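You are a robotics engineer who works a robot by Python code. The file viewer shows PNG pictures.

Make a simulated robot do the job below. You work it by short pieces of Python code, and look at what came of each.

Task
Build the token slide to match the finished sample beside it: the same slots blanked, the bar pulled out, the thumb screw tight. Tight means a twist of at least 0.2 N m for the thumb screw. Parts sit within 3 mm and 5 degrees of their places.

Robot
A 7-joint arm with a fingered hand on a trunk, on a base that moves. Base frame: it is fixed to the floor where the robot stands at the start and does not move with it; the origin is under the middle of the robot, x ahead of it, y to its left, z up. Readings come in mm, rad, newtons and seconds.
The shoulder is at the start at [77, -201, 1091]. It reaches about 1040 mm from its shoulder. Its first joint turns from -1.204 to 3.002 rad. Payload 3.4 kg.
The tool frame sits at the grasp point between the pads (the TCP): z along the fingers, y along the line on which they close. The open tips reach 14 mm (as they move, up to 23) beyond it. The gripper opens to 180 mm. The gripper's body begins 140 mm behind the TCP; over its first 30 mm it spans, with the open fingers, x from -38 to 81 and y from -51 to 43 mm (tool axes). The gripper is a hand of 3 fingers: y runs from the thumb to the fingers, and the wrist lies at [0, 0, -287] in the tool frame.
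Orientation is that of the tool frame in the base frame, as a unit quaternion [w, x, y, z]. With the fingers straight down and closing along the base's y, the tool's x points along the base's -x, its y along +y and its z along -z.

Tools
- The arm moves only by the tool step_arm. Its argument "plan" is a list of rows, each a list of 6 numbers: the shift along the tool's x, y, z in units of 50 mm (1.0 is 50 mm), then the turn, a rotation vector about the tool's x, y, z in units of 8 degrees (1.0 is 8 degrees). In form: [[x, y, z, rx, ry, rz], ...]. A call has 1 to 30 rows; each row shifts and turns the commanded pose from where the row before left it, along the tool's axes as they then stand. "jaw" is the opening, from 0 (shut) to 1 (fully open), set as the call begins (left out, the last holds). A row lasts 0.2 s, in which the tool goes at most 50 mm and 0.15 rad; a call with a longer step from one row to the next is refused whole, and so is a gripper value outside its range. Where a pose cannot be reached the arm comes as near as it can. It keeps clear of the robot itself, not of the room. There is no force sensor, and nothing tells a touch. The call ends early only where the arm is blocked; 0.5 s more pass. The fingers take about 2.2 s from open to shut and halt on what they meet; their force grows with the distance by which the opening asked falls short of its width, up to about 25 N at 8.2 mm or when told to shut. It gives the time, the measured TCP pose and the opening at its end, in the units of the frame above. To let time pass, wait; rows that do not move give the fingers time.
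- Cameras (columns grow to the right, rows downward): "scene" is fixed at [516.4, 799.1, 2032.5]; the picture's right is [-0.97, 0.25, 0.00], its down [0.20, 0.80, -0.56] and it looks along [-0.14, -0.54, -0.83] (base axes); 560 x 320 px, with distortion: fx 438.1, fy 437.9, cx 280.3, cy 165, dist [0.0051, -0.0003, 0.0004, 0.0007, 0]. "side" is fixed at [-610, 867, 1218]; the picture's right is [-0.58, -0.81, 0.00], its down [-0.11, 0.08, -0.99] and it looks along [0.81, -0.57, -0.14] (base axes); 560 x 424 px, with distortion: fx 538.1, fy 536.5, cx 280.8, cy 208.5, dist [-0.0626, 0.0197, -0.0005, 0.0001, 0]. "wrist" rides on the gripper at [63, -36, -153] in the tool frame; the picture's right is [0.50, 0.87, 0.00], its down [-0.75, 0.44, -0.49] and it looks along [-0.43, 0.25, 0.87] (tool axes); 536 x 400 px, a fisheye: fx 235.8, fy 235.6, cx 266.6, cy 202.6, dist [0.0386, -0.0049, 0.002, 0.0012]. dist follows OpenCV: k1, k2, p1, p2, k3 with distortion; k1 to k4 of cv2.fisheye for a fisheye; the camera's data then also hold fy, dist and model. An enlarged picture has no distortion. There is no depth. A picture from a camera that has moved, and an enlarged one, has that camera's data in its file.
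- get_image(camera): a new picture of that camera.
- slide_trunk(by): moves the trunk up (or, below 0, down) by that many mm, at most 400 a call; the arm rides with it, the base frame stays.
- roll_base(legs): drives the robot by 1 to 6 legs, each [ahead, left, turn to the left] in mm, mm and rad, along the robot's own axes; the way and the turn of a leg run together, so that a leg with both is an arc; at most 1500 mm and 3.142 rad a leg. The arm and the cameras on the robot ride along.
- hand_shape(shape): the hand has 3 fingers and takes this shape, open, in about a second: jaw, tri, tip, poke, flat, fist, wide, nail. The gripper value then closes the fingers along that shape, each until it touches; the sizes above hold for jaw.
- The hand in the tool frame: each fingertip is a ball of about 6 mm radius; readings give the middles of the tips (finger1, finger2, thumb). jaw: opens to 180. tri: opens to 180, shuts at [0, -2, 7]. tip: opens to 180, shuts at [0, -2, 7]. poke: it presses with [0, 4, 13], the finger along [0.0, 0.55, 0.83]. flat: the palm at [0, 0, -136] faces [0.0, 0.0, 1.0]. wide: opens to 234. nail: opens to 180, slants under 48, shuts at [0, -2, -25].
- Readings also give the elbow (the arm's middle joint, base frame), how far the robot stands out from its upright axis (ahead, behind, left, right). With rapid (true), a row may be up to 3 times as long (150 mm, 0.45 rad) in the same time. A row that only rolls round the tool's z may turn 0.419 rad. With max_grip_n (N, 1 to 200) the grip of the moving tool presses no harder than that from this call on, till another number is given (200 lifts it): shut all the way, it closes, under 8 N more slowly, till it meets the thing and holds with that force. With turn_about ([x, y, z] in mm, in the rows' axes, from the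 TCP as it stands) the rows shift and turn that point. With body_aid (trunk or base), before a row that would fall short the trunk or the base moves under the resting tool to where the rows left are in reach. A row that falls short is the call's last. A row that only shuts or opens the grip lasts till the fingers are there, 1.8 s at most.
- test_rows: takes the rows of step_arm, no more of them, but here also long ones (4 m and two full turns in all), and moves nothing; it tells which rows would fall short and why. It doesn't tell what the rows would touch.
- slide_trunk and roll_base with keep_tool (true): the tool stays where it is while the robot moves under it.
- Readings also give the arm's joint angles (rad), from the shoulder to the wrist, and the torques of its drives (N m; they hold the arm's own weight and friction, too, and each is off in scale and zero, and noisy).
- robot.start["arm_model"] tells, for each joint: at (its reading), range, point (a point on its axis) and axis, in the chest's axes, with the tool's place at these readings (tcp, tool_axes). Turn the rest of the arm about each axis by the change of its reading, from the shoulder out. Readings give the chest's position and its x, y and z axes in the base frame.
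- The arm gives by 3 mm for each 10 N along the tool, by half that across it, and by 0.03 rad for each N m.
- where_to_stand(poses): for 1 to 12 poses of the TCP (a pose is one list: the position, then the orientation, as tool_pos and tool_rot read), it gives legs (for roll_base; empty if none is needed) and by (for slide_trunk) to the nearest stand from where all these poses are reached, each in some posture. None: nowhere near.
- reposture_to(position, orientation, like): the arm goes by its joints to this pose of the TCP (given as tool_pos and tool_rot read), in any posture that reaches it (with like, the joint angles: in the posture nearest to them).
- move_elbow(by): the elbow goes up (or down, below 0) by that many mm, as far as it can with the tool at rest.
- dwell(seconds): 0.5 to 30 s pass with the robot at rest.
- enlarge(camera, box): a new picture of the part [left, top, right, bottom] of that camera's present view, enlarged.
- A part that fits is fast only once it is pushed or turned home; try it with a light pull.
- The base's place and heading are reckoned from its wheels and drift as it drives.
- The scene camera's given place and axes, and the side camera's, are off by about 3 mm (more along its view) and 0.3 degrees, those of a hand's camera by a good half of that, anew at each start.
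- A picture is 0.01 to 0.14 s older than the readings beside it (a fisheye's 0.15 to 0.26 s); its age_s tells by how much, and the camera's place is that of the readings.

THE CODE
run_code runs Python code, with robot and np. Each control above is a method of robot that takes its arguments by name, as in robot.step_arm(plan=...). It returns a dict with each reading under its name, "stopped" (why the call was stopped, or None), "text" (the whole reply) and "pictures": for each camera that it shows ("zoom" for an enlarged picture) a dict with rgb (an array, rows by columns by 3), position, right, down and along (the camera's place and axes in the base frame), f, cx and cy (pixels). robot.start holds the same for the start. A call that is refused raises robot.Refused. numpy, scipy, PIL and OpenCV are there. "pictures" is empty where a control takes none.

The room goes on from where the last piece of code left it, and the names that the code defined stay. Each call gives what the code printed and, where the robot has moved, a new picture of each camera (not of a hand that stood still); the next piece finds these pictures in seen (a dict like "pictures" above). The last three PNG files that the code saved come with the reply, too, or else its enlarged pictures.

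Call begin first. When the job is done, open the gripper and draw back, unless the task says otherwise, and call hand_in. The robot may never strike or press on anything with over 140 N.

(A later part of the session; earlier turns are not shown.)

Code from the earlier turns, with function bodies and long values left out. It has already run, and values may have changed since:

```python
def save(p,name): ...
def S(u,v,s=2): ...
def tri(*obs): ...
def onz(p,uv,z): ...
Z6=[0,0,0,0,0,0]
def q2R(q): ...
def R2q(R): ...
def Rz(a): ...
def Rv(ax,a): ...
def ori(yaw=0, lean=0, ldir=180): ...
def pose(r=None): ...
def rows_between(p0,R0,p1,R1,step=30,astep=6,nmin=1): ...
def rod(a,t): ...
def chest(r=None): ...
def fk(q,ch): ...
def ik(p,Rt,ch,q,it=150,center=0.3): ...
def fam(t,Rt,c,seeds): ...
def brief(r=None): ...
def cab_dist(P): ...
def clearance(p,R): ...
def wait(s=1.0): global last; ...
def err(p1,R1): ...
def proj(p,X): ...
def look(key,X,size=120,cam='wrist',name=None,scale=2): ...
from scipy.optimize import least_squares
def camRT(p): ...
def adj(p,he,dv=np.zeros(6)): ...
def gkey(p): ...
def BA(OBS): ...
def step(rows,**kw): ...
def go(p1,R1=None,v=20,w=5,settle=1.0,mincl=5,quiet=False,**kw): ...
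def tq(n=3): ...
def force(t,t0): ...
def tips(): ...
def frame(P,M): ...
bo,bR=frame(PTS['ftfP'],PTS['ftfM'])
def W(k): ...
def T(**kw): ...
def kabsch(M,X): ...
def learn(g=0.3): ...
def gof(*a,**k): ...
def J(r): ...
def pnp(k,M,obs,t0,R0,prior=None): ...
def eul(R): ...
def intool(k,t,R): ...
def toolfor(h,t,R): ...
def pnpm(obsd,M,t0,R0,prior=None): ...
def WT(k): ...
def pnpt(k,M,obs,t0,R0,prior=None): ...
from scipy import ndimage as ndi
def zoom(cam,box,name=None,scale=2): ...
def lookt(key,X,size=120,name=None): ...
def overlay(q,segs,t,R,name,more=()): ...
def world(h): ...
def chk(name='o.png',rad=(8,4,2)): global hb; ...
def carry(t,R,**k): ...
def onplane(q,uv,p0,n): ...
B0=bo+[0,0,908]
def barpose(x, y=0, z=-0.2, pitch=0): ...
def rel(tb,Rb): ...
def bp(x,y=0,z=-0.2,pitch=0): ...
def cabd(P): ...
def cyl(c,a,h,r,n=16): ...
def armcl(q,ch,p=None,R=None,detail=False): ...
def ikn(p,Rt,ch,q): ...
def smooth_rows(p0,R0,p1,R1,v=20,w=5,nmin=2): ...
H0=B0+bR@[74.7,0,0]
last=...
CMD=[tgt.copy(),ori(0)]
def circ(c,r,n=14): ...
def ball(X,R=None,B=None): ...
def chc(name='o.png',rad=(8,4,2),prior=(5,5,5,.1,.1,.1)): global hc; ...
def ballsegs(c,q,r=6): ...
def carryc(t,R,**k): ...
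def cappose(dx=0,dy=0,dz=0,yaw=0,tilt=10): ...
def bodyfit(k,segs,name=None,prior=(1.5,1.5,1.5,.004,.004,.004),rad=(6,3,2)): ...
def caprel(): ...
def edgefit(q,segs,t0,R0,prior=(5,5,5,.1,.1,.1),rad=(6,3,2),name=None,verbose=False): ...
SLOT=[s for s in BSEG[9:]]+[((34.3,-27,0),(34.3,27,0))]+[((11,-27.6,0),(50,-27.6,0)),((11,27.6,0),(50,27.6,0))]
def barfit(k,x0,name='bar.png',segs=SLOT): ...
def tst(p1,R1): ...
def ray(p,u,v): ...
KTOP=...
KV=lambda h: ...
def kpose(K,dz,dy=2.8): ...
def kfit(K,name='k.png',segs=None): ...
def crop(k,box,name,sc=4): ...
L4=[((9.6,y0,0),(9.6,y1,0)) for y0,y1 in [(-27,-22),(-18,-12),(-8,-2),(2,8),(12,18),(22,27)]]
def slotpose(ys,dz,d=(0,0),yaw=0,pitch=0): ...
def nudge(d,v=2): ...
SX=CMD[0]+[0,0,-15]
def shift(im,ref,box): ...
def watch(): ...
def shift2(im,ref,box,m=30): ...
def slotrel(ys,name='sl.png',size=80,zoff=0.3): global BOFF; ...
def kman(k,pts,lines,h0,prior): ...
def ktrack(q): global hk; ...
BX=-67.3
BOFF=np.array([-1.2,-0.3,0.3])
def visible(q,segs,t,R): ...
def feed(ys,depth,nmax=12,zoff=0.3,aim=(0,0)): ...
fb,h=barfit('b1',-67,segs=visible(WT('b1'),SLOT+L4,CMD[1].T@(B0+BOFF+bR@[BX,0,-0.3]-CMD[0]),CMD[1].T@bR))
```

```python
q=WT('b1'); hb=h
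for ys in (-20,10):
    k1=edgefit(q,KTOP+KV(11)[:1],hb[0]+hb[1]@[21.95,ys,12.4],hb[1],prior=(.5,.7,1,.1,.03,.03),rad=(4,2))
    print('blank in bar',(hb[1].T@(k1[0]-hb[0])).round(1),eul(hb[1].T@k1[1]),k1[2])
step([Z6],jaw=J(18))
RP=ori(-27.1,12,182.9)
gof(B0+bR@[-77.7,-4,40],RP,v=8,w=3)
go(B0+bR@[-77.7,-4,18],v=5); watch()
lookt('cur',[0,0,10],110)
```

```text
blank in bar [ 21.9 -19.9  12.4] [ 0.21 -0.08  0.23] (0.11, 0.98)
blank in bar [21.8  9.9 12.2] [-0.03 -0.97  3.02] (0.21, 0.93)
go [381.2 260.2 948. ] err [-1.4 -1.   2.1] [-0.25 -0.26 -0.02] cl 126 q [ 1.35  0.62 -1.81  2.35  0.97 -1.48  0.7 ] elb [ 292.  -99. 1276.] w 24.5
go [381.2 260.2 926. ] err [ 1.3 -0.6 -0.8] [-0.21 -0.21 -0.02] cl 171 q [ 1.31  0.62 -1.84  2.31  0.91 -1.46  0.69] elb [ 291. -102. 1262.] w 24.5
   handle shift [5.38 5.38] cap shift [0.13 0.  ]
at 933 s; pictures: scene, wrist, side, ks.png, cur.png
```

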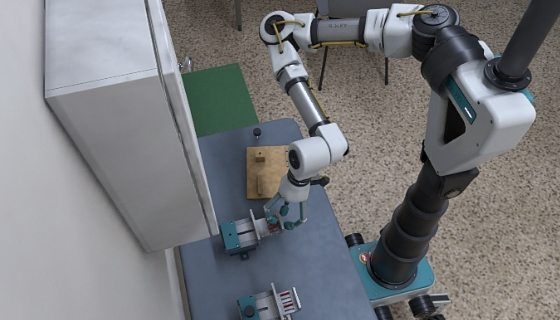

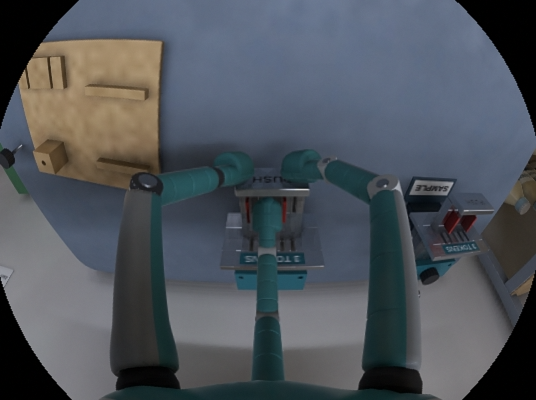

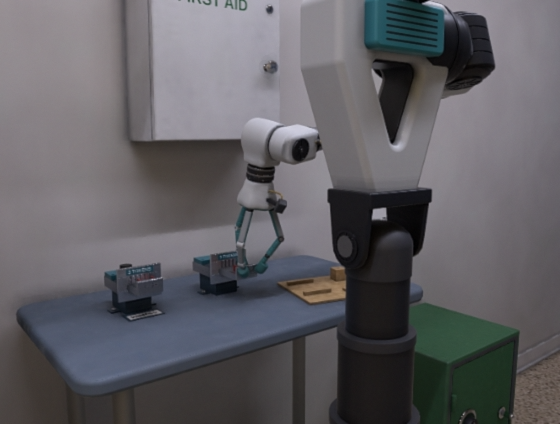

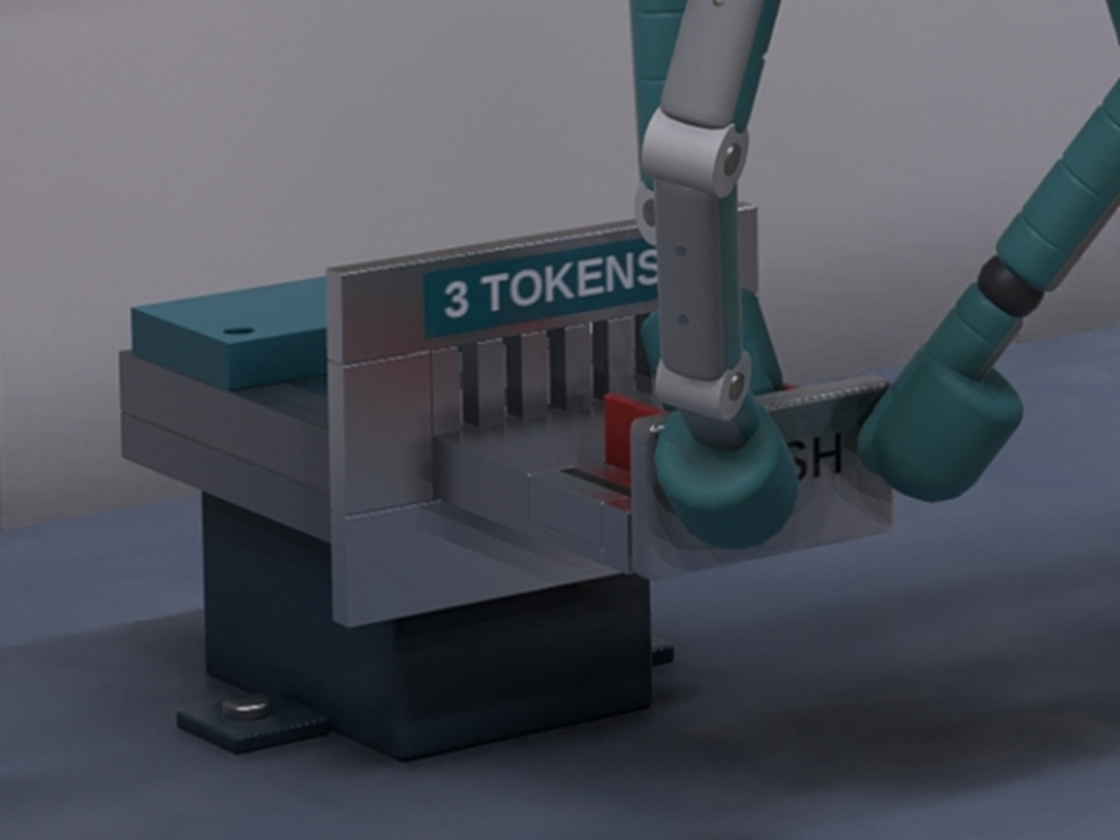

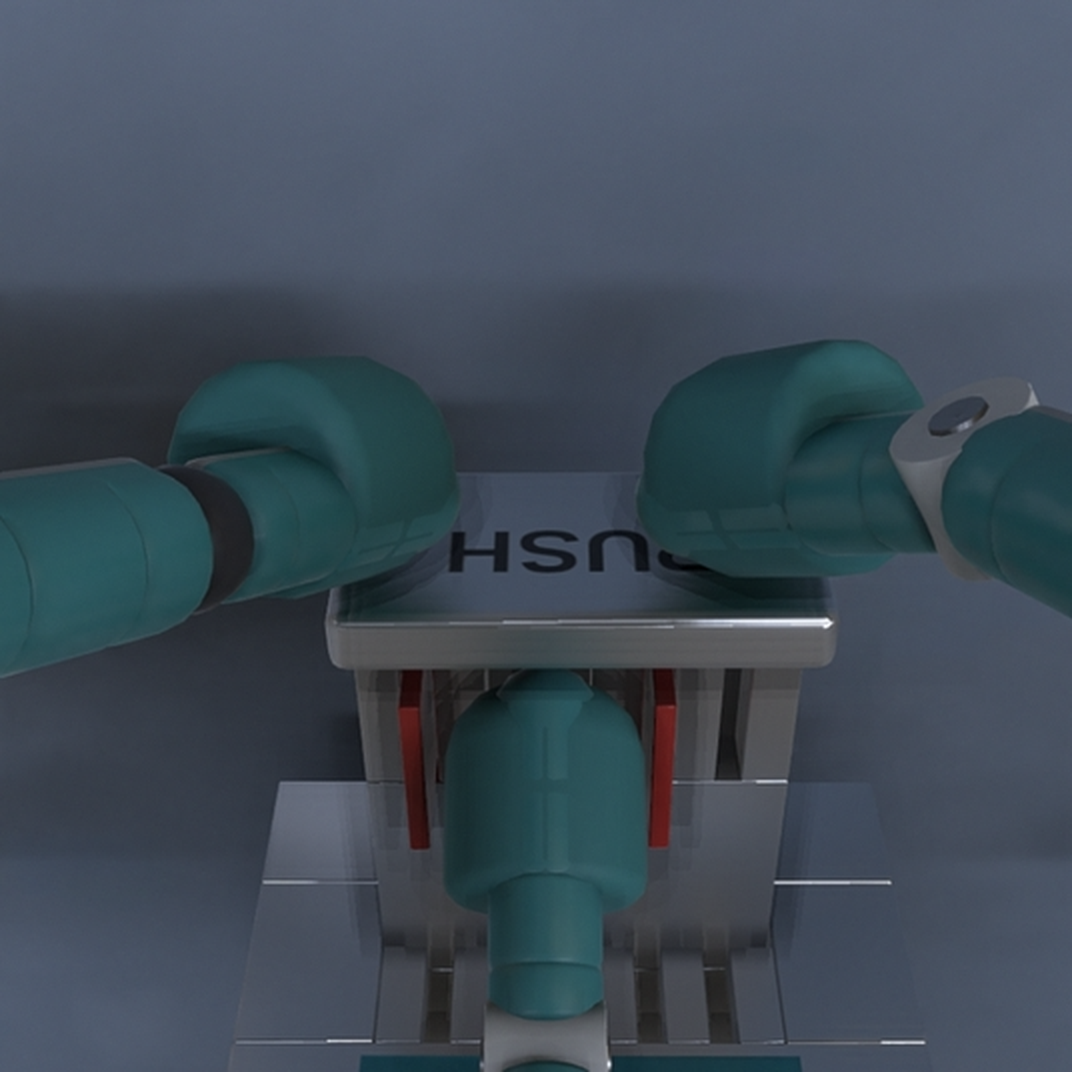

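```python
t0=tq(2)
go(B0+bR@[-51.5,-4,18],v=3); print(force(tq(2),t0).round(1))
go(B0+bR@[-54.5,-4,18],v=2,settle=0,quiet=True); go(B0+bR@[-56,-4,45],v=5,settle=0,quiet=True)
step([Z6],jaw=J(31)); gof(B0+bR@[-55,0,58],ori(-27.1),v=8,w=3)
lookt('b1',[-25,15,35],130); fb,h=barfit('b1',-44.5,segs=visible(WT('b1'),SLOT+L4,CMD[1].T@(B0+[-1.2,-.3,0]+bR@[-44.5,0,-0.3]-CMD[0]),CMD[1].T@bR))
look('ks',SX,80,'side')
```

```text
go [407.4 261.6 926. ] err [ 1.5 -0.4  1.1] [-0.21 -0.21 -0.02] cl 156 q [ 1.34  0.6  -1.83  2.24  0.95 -1.42  0.64] elb [ 297.  -96. 1268.] w 24.5
[-0.8 -0.  -0.6]
go [403.7 265.4 966. ] err [0.8 0.1 1.2] [-0.05 -0.22 -0.08] cl 107 q [ 1.42  0.58 -1.7   2.15  1.34 -1.47  0.5 ] elb [ 308.  -84. 1299.] w 49.5
body fit (0.28, 0.69) body origin [-1.4  0.2  0.7] bar fit (0.33, 0.87) bar in body [-44.1  -0.7  -0.3] [ 0.37 -0.02 -0.11]
at 946 s; pictures: scene, wrist, side, b1.png, bar.png, ks.png
```

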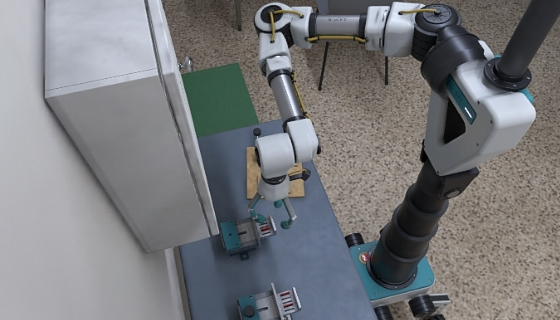

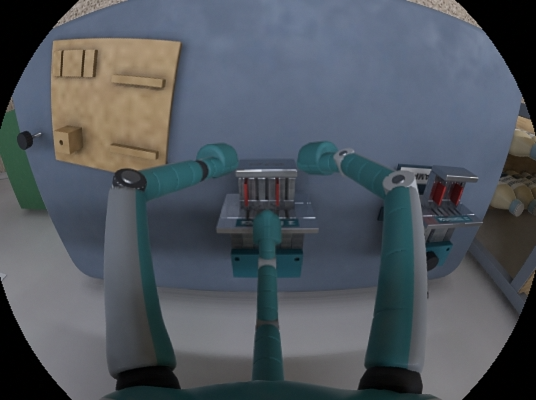

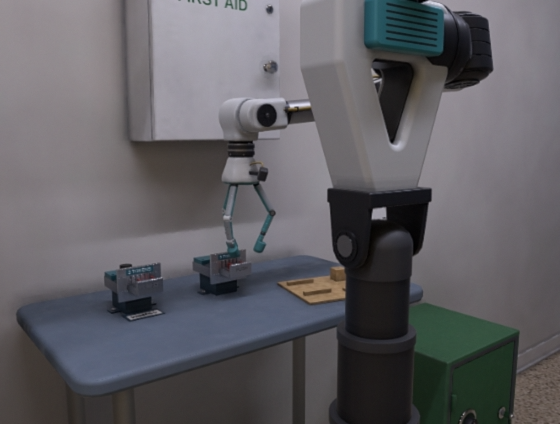

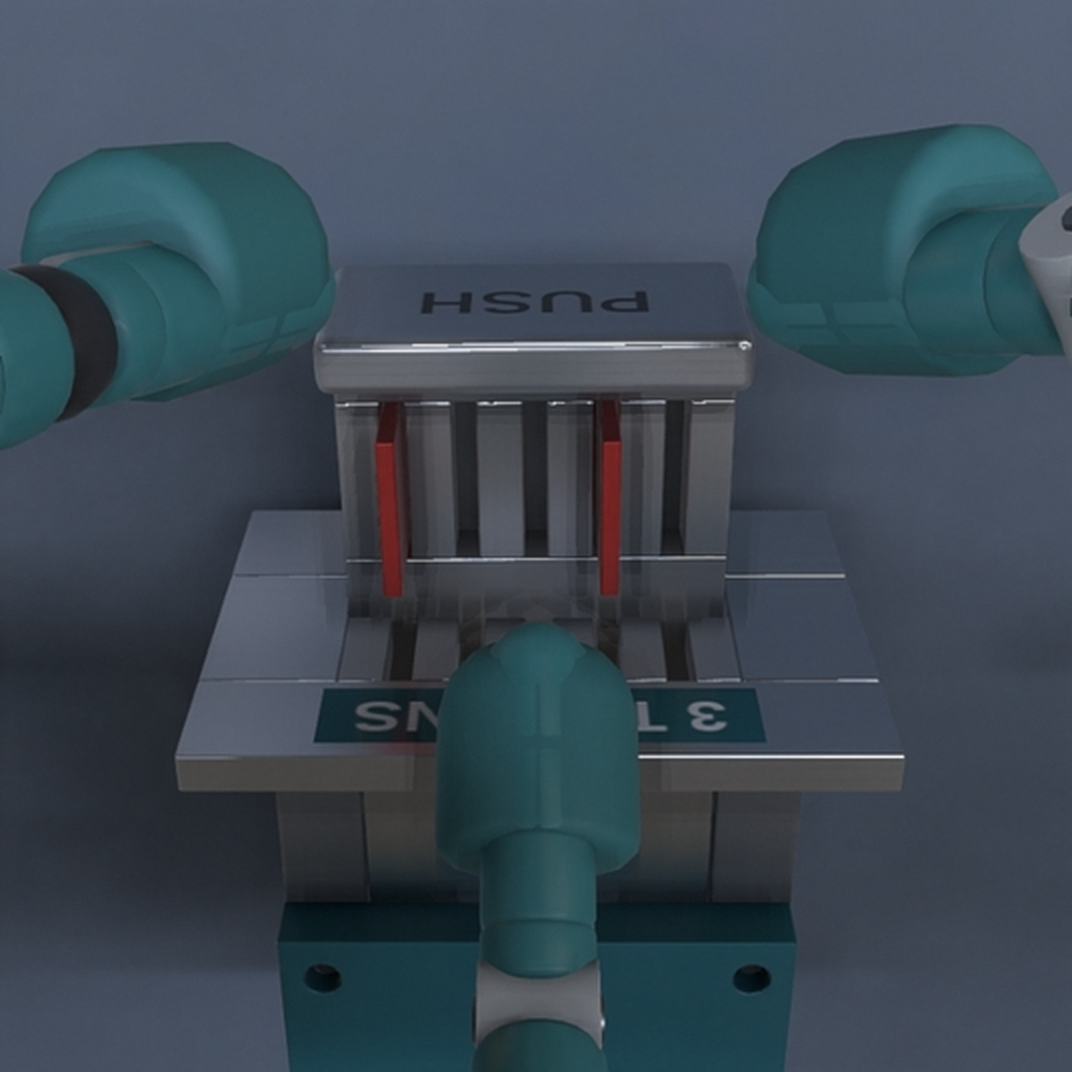

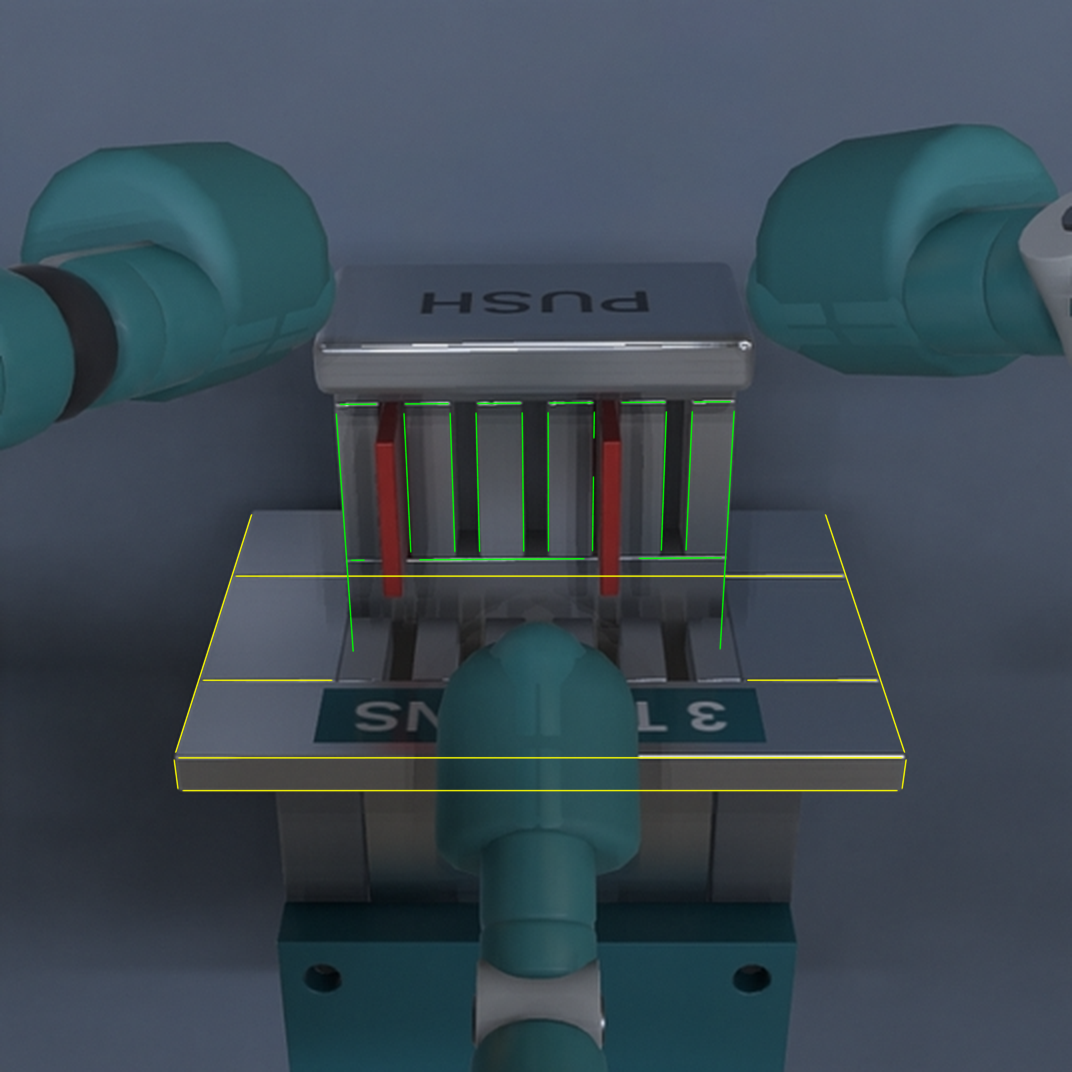

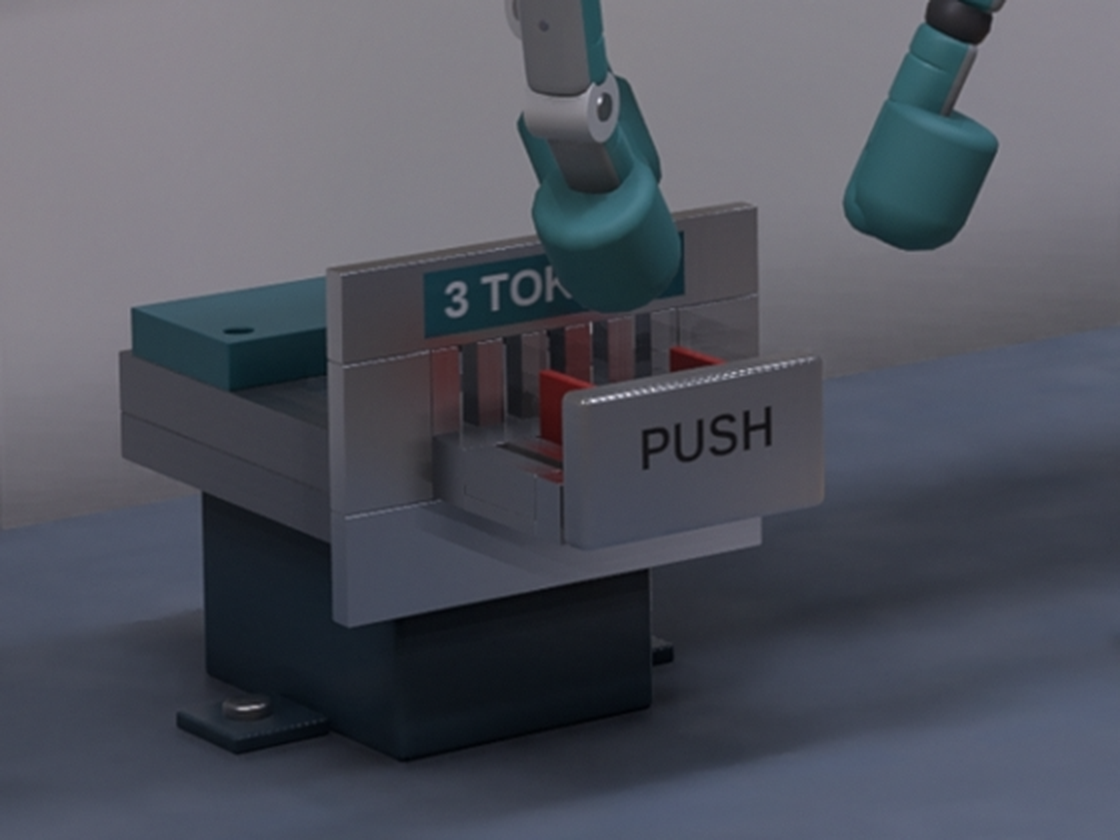

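```python
q0=np.array(last['joint angles']); ch=chest()
for al in (7,8,9,10,12):
    out=[]
    for th in (-60,-45,-30,-15,0,15,30,45,60):
        R=Rz(th)@ori(-30,al,180); p=H0+[0,0,19.5]-R@[0,0,7]
        q,e,_=ikn(p,R,ch,q0); out.append(round(armcl(q,ch,p,R)))
    print(al,out)
R=ori(-30,10,180); p=H0+[0,0,19.5]-R@[0,0,7]; q,e,_=ikn(p,R,ch,q0); print(q.round(2),armcl(q,ch,p,R,True))
for yaw in (-30,-60,0):
    R=Rz(yaw+30)@ori(-30,10,180); p=np.array([380,-97.5,884]); print(yaw,ikn(p,R,ch,q0)[:2])
```

```text
7 [-6, 0, 2, 5, 6, 5, 1, 0, -6]
8 [-3, 0, 6, 10, 12, 10, 6, 0, -3]
9 [-1, 3, 11, 15, 17, 15, 10, 2, -1]
10 [0, 7, 15, 20, 22, 20, 15, 6, 0]
12 [2, 14, 24, 30, 32, 30, 23, 13, 0]
[ 1.37  0.48 -1.73  1.82  1.15 -1.35  0.37] {'hand block': 22, 'fork': 88, 'forearm': 91, 'elbow': 103, 'neck': 25, 'palm': 63, 'cam': 143}
-30 (array([ 1.273,  1.429, -1.876,  2.195,  0.996, -1.012, -0.101]), np.float64(1.1523350359293551e-12))
-60 (array([ 1.243,  1.38 , -1.847,  2.205,  0.942, -1.125,  0.491]), np.float64(5.989081804996247e-13))
0 (array([ 1.316,  1.447, -1.888,  2.152,  1.145, -0.951, -0.745]), np.float64(5.362006796238125e-10))
at 946 s; pictures: none, as the robot has not moved
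```

```python
RS=ori(-30,10,180)
gof(B0+bR@[-55,0,80],v=10)
gof([385,80,975],ori(-30,4,180),v=25,w=3)
gof([385,-50,935],RS,v=20,w=3)
look('w1',[380,-97.5,868],75)
gof([380,-135,935],v=20)
look('w2',[380,-97.5,868],75)
gof([380,-97.5,925],v=15)
look('w3',[380,-97.5,868],75)
```

```text
go [403.7 265.4 988. ] err [ 1.9 -0.4  0.3] [-0.04 -0.18 -0.07] cl 102 q [ 1.46  0.58 -1.68  2.16  1.39 -1.48  0.5 ] elb [ 309.  -87. 1314.] w 49.5
go [385.  80. 975.] err [-0.3  1.7 -1.5] [-0.01 -0.03  0.06] cl 102 q [ 1.42  1.09 -1.73  2.37  1.24 -1.41  0.28] elb [ 178. -230. 1322.] w 49.5
go [385. -50. 935.] err [0.4 0.5 0.1] [-0.02  0.15 -0.03] cl 134 q [ 1.31  1.39 -1.77  2.33  1.05 -1.19 -0.  ] elb [  69. -275. 1328.] w 49.5
go [ 380. -135.  935.] err [0.  0.9 0.3] [-0.02  0.12 -0.02] cl 184 q [ 1.3   1.53 -1.74  2.23  1.14 -1.11 -0.24] elb [  18. -288. 1337.] w 49.5
go [380.  -97.5 925. ] err [-0.6 -0.2 -1.7] [-0.02  0.1  -0.02] cl 214 q [ 1.26  1.47 -1.74  2.27  1.07 -1.12 -0.12] elb [  40. -283. 1331.] w 49.5
at 961 s; pictures: scene, wrist, side, w1.png, w2.png, w3.png
```

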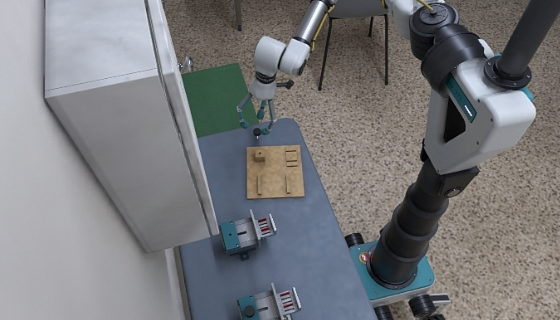

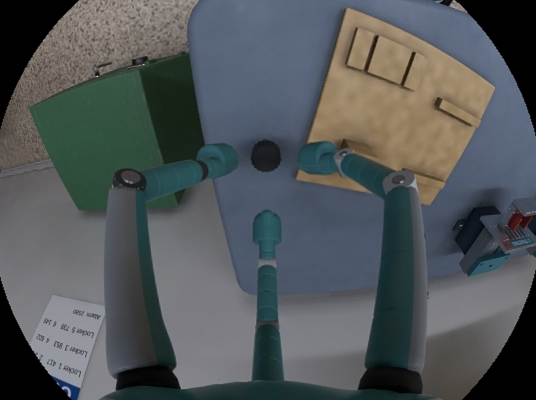

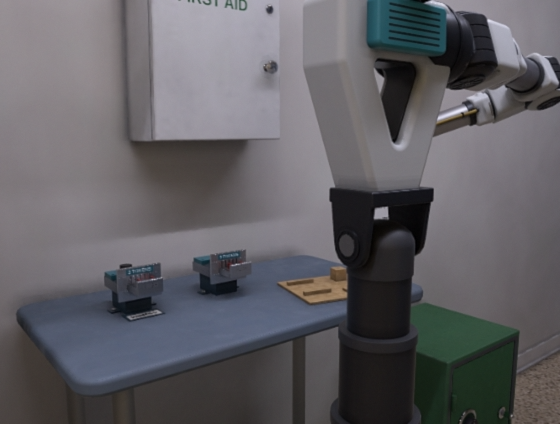

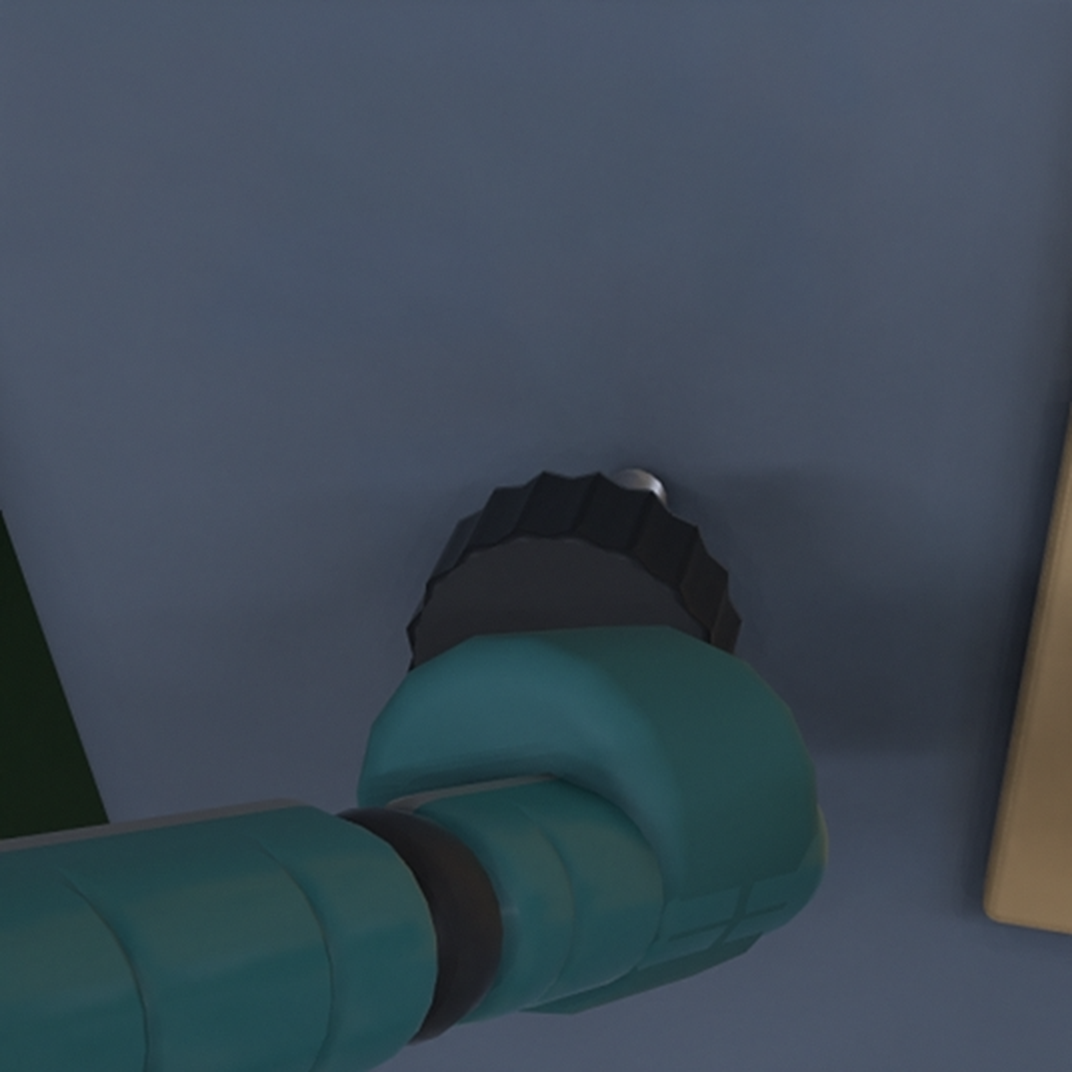

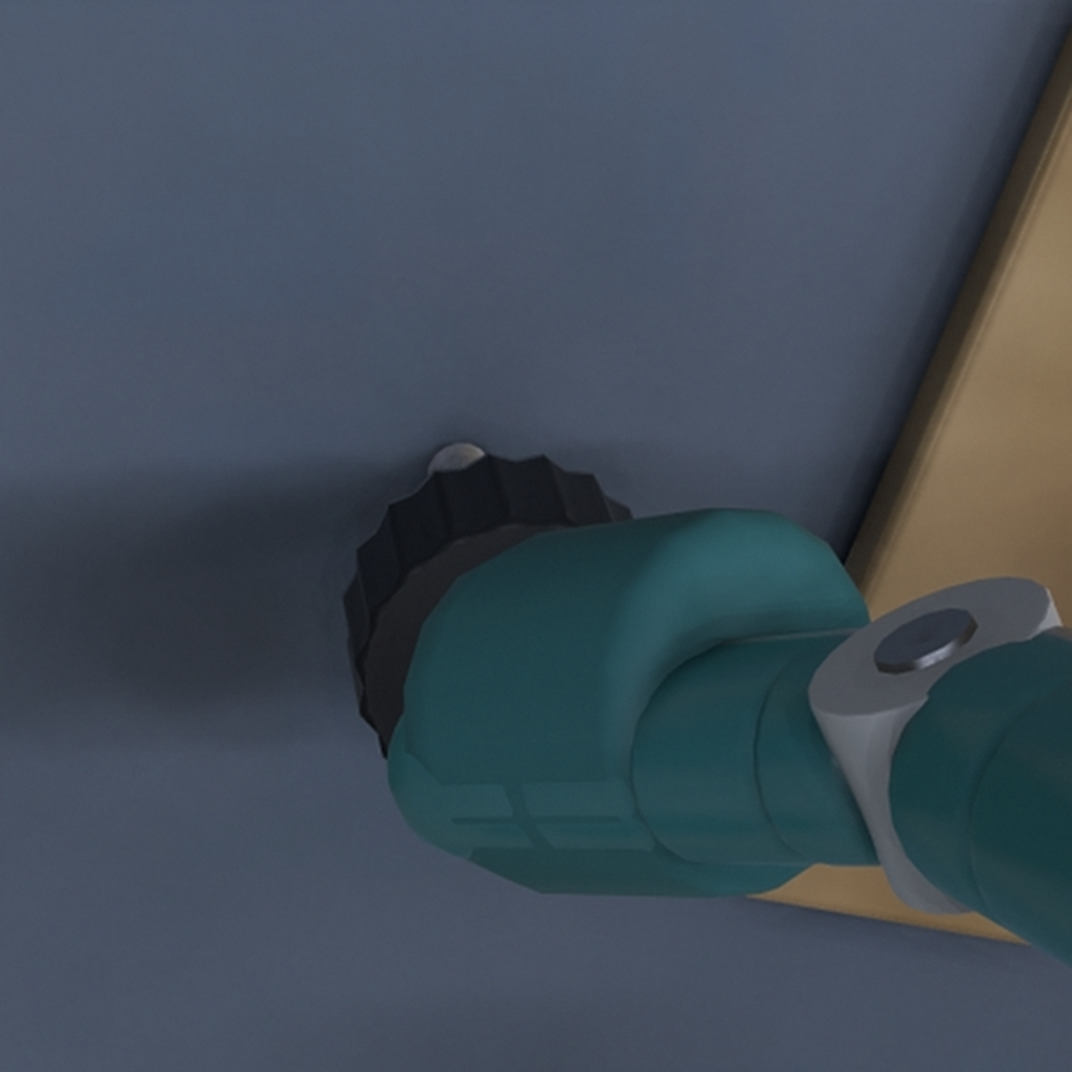

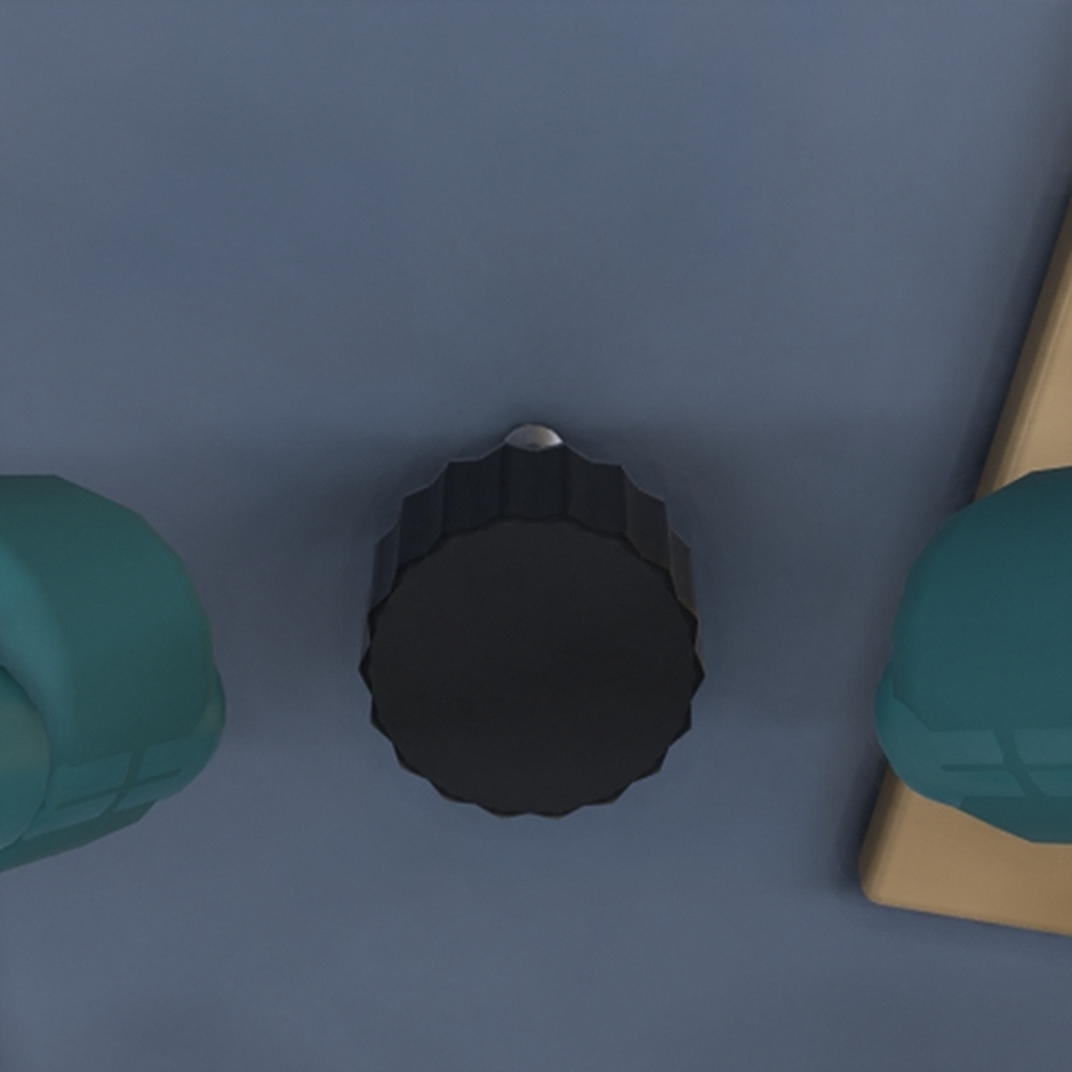

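```python
A=[((494,490),(435,473),(447,463)),((544,472),(487,454),(502,442)),((600,473),(544,455),(566,443)),((653,493),(592,475),(622,464)),((699,527),(630,507),(664,501))]
for a,b,c_ in A: print(T(w1=a,w2=b,w3=c_))
print('tip',T(w1=(636,497),w2=(460,473),w3=(533,454)))
top=[(359,668),(371,720),(400,765),(444,799),(501,817),(561,817),(617,800),(662,768),(692,723),(705,672),(695,617),(367,614)]
for z in (879,881,883):
    Q=np.array([onz(W('w3'),S(*uv),z) for uv in top])[:,:2]
    s_=least_squares(lambda x:np.linalg.norm(Q-x[:2],axis=1)-x[2],[380,-97,13]); print(z,s_.x.round(2),s_.fun.std().round(2))
bot=[(447,463),(502,442),(566,443),(622,464),(664,501),(404,499),(374,547),(690,549)]
for z in (866,868,870):
    Q=np.array([onz(W('w3'),S(*uv),z) for uv in bot])[:,:2]
    s_=least_squares(lambda x:np.linalg.norm(Q-x[:2],axis=1)-x[2],[380,-97,13]); print(z,s_.x.round(2),s_.fun.std().round(2))
print(onz(W('w3'),S(533,454),840.3), err(*CMD))
```

```text
(array([ 370.3, -105.2,  867.4]), [0.5, 0.8, 0.6])
(array([ 368.9, -100.9,  866.7]), [0.5, 0.8, 0.6])
(array([368.9, -96. , 866.8]), [0.5, 0.8, 0.5])
(array([370.7, -91.6, 866.7]), [0.5, 0.8, 0.4])
(array([373.7, -88.1, 866.8]), [0.5, 0.9, 0.6])
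tip (array([381.8, -98.6, 840.3]), [0.4, 0.7, 0.5])
879 [382.71 -99.08  13.56] 0.07
881 [381.61 -99.09  13.43] 0.06
883 [380.48 -99.07  13.27] 0.05
866 [382.85 -99.03  13.5 ] 0.07
868 [381.77 -99.05  13.32] 0.08
870 [380.72 -99.04  13.17] 0.06
[382.1 -99.  840.3] (array([-0.4, -0.1, -1.2]), array([-0.01,  0.08, -0.02]))
at 961 s; pictures: none, as the robot has not moved
```

```python
KN=np.array([382.1,-98.8,880.])
def knob(K,name='kn.png',size=70,rr=12.95):
    # centre of the knob's top (world, commanded frame), from the outline of its far half, on the plane z=K[2]
    p,R=CMD; lookt('kn',R.T@(K-p)+[0,0,6],size,name); q=WT('kn')
    Kt=R.T@(K-p); up=R.T@[0,0,1]; cam=np.array(q['position']); e1=Kt-cam; e1-=up*(e1@up); e1/=np.linalg.norm(e1); e2=np.cross(up,e1)
    g=ndi.gaussian_filter(q['rgb'].astype(float),(0.7,0.7,0)); pts=[]; c=np.zeros(2)
    for it in range(2):
        pts=[]
        for a in np.radians(np.arange(-92,93,2)):
            rs=np.arange(rr-3.5,rr+3.5,0.1) if it==0 else np.arange(rr-1.5,rr+1.5,0.05)
            X=Kt+c[0]*e1+c[1]*e2+rs[:,None]*(np.cos(a)*e1+np.sin(a)*e2); U=proj(q,X)
            pr=np.stack([ndi.map_coordinates(g[...,k],[U[:,1],U[:,0]],order=1,mode='nearest') for k in range(3)],-1)
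            b=pr[:,1]+pr[:,2]; d=np.gradient(ndi.gaussian_filter1d(b,1.5)); i=d.argmax()
            if 0<i<len(rs)-1 and b[-1]-b[0]>12 and abs(pr[0,1]-pr[0,0])<12: pts.append(c+rs[i]*np.array([np.cos(a),np.sin(a)]))
        pts=np.array(pts); s_=least_squares(lambda x:np.linalg.norm(pts-x,axis=1)-rr,c,loss='soft_l1',f_scale=0.4); c=s_.x
    C=Kt+c[0]*e1+c[1]*e2
    sg=[(C+rr*(np.cos(a)*e1+np.sin(a)*e2),C+rr*(np.cos(a+.2)*e1+np.sin(a+.2)*e2)) for a in np.arange(0,6.28,.2)]
    overlay(q,sg,np.zeros(3),np.eye(3),name)
    Wd=p+R@C; print('knob',Wd.round(1),'rel K',(Wd-K).round(2),'n',len(pts),'res',np.median(np.abs(s_.fun)).round(2)); return Wd
def kgrip(K,R,below=6): return K-[0,0,below]-R@[0,0,7],R
go(*kgrip(KN+[0,0,22],RS),v=8); knob(KN,'n0.png')
go(*kgrip(KN,RS),v=5); Kc=knob(KN,'n1.png')
```

```text
go [380.9 -98.8 902.9] err [-0.9 -2.4  0.5] [-0.02  0.15 -0.03] cl 214 q [ 1.22  1.45 -1.76  2.24  1.03 -1.08 -0.12] elb [  43. -282. 1325.] w 49.5
knob [382.4 -96.1 880. ] rel K [ 0.25  2.66 -0.  ] n 93 res 0.18
go [380.9 -98.8 880.9] err [-1.2 -0.8 -0.1] [-0.02  0.15 -0.03] cl 214 q [ 1.18  1.43 -1.78  2.2   0.99 -1.04 -0.1 ] elb [  52. -280. 1319.] w 49.5
knob [381.4 -96.9 880. ] rel K [-0.73  1.85  0.  ] n 93 res 0.16
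at 966 s; pictures: scene, wrist, side, n0.png, n1.png
```

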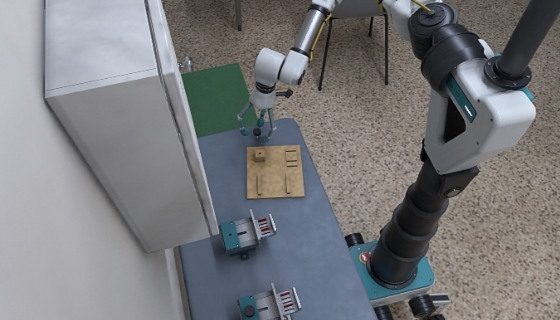

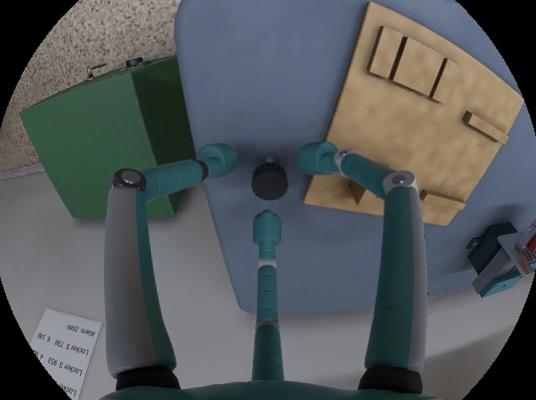

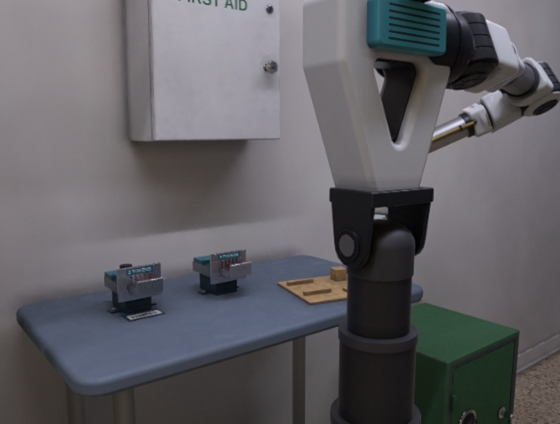

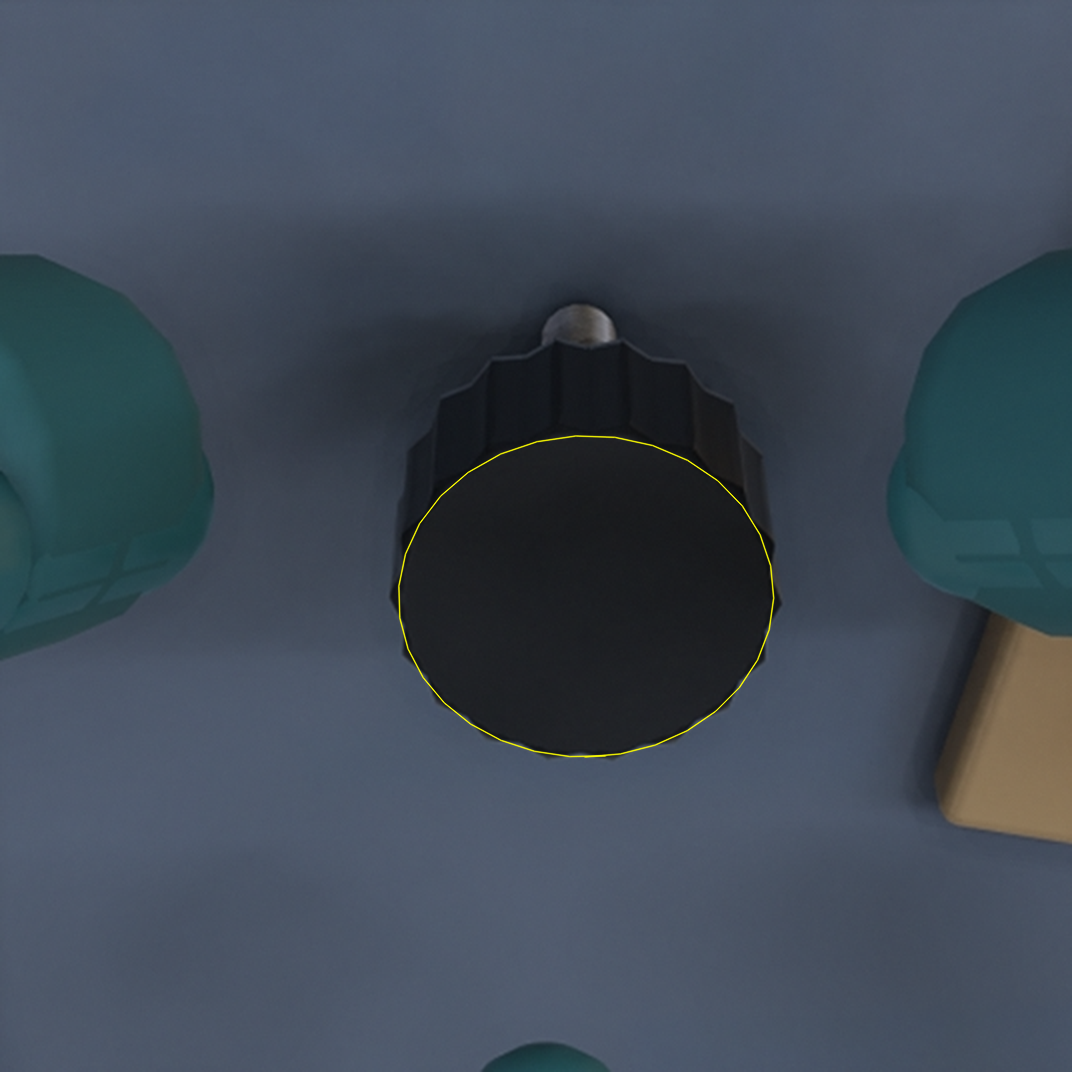

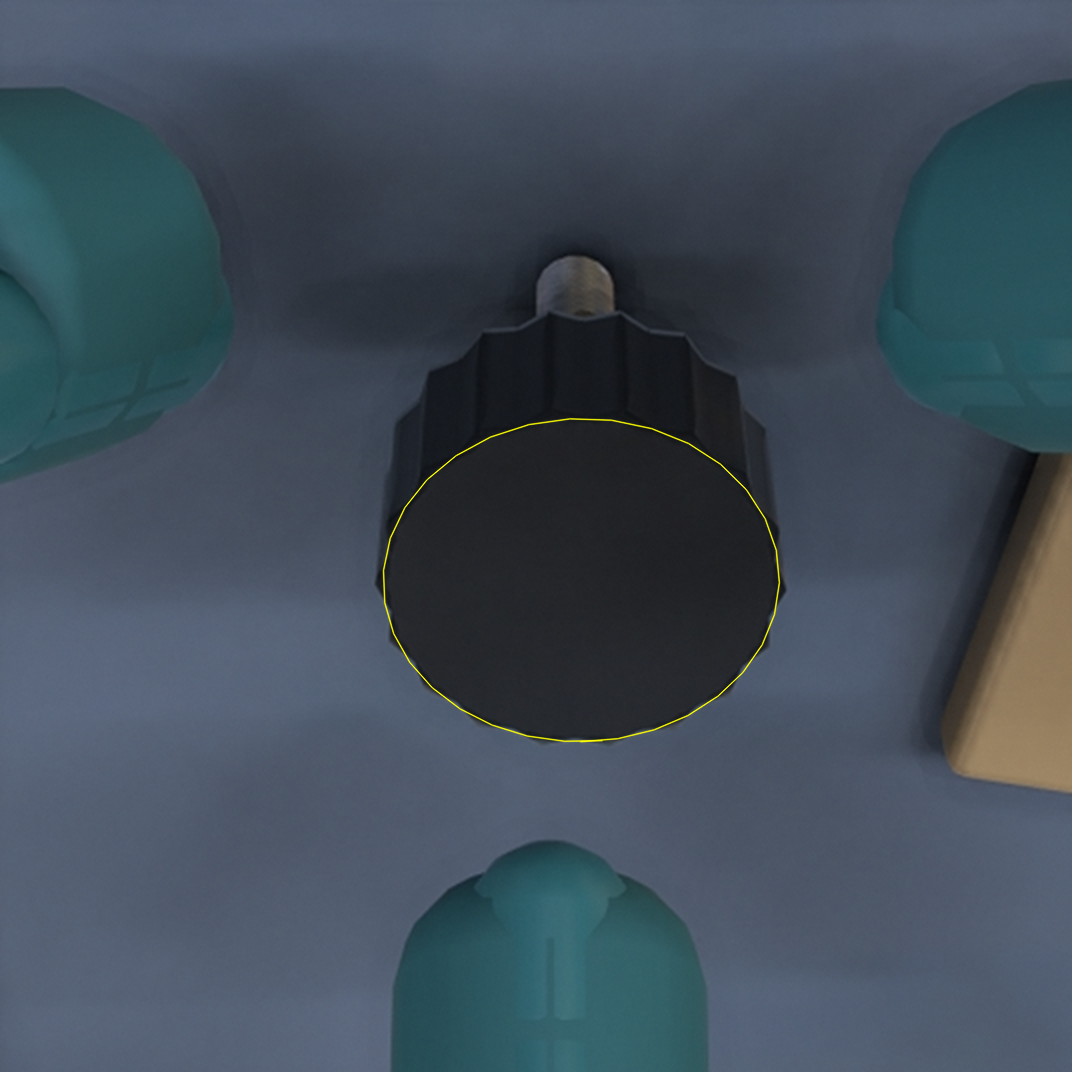

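```python
def centre(K,tol=0.55,n=5,name='n1.png'):
    for i in range(n):
        Kc=knob(K,name); p,R=CMD; d=Kc-(p+R@[0,0,7]); d[2]=0
        if np.linalg.norm(d)<tol: break
        go(p+0.65*d,v=1.5,quiet=True)
    print('off',d.round(2)); return Kc
step([Z6]*3,jaw=J(25)); wait(0.5)
Kc=centre(KN)
step([Z6]*3,jaw=J(22)); wait(0.5)
Kc=knob(KN,'n2.png'); print(last['fingertips'],Kc-(CMD[0]+CMD[1]@[0,0,7]))
```

```text
knob [381.3 -96.9 880. ] rel K [-0.84  1.86  0.  ] n 93 res 0.15
knob [380.7 -97.1 880. ] rel K [-1.42  1.73  0.  ] n 93 res 0.16
knob [380.1 -96.8 880. ] rel K [-1.96  2.04  0.  ] n 93 res 0.16
knob [379.8 -96.7 880. ] rel K [-2.29  2.09  0.  ] n 93 res 0.16
knob [381.3 -96.9 880. ] rel K [-0.85  1.87  0.  ] n 89 res 0.15
off [ 1.23 -0.14  0.  ]
knob [ 383.6 -102.4  880. ] rel K [ 1.55 -3.62  0.  ] n 93 res 0.34
[[19.6, 10.3, 6.8], [-18.7, 11.5, 5.9], [0.1, -21.5, 7.0]] [ 2.825 -5.542  6.   ]
at 977 s; pictures: scene, wrist, side, n1.png, n2.png
```

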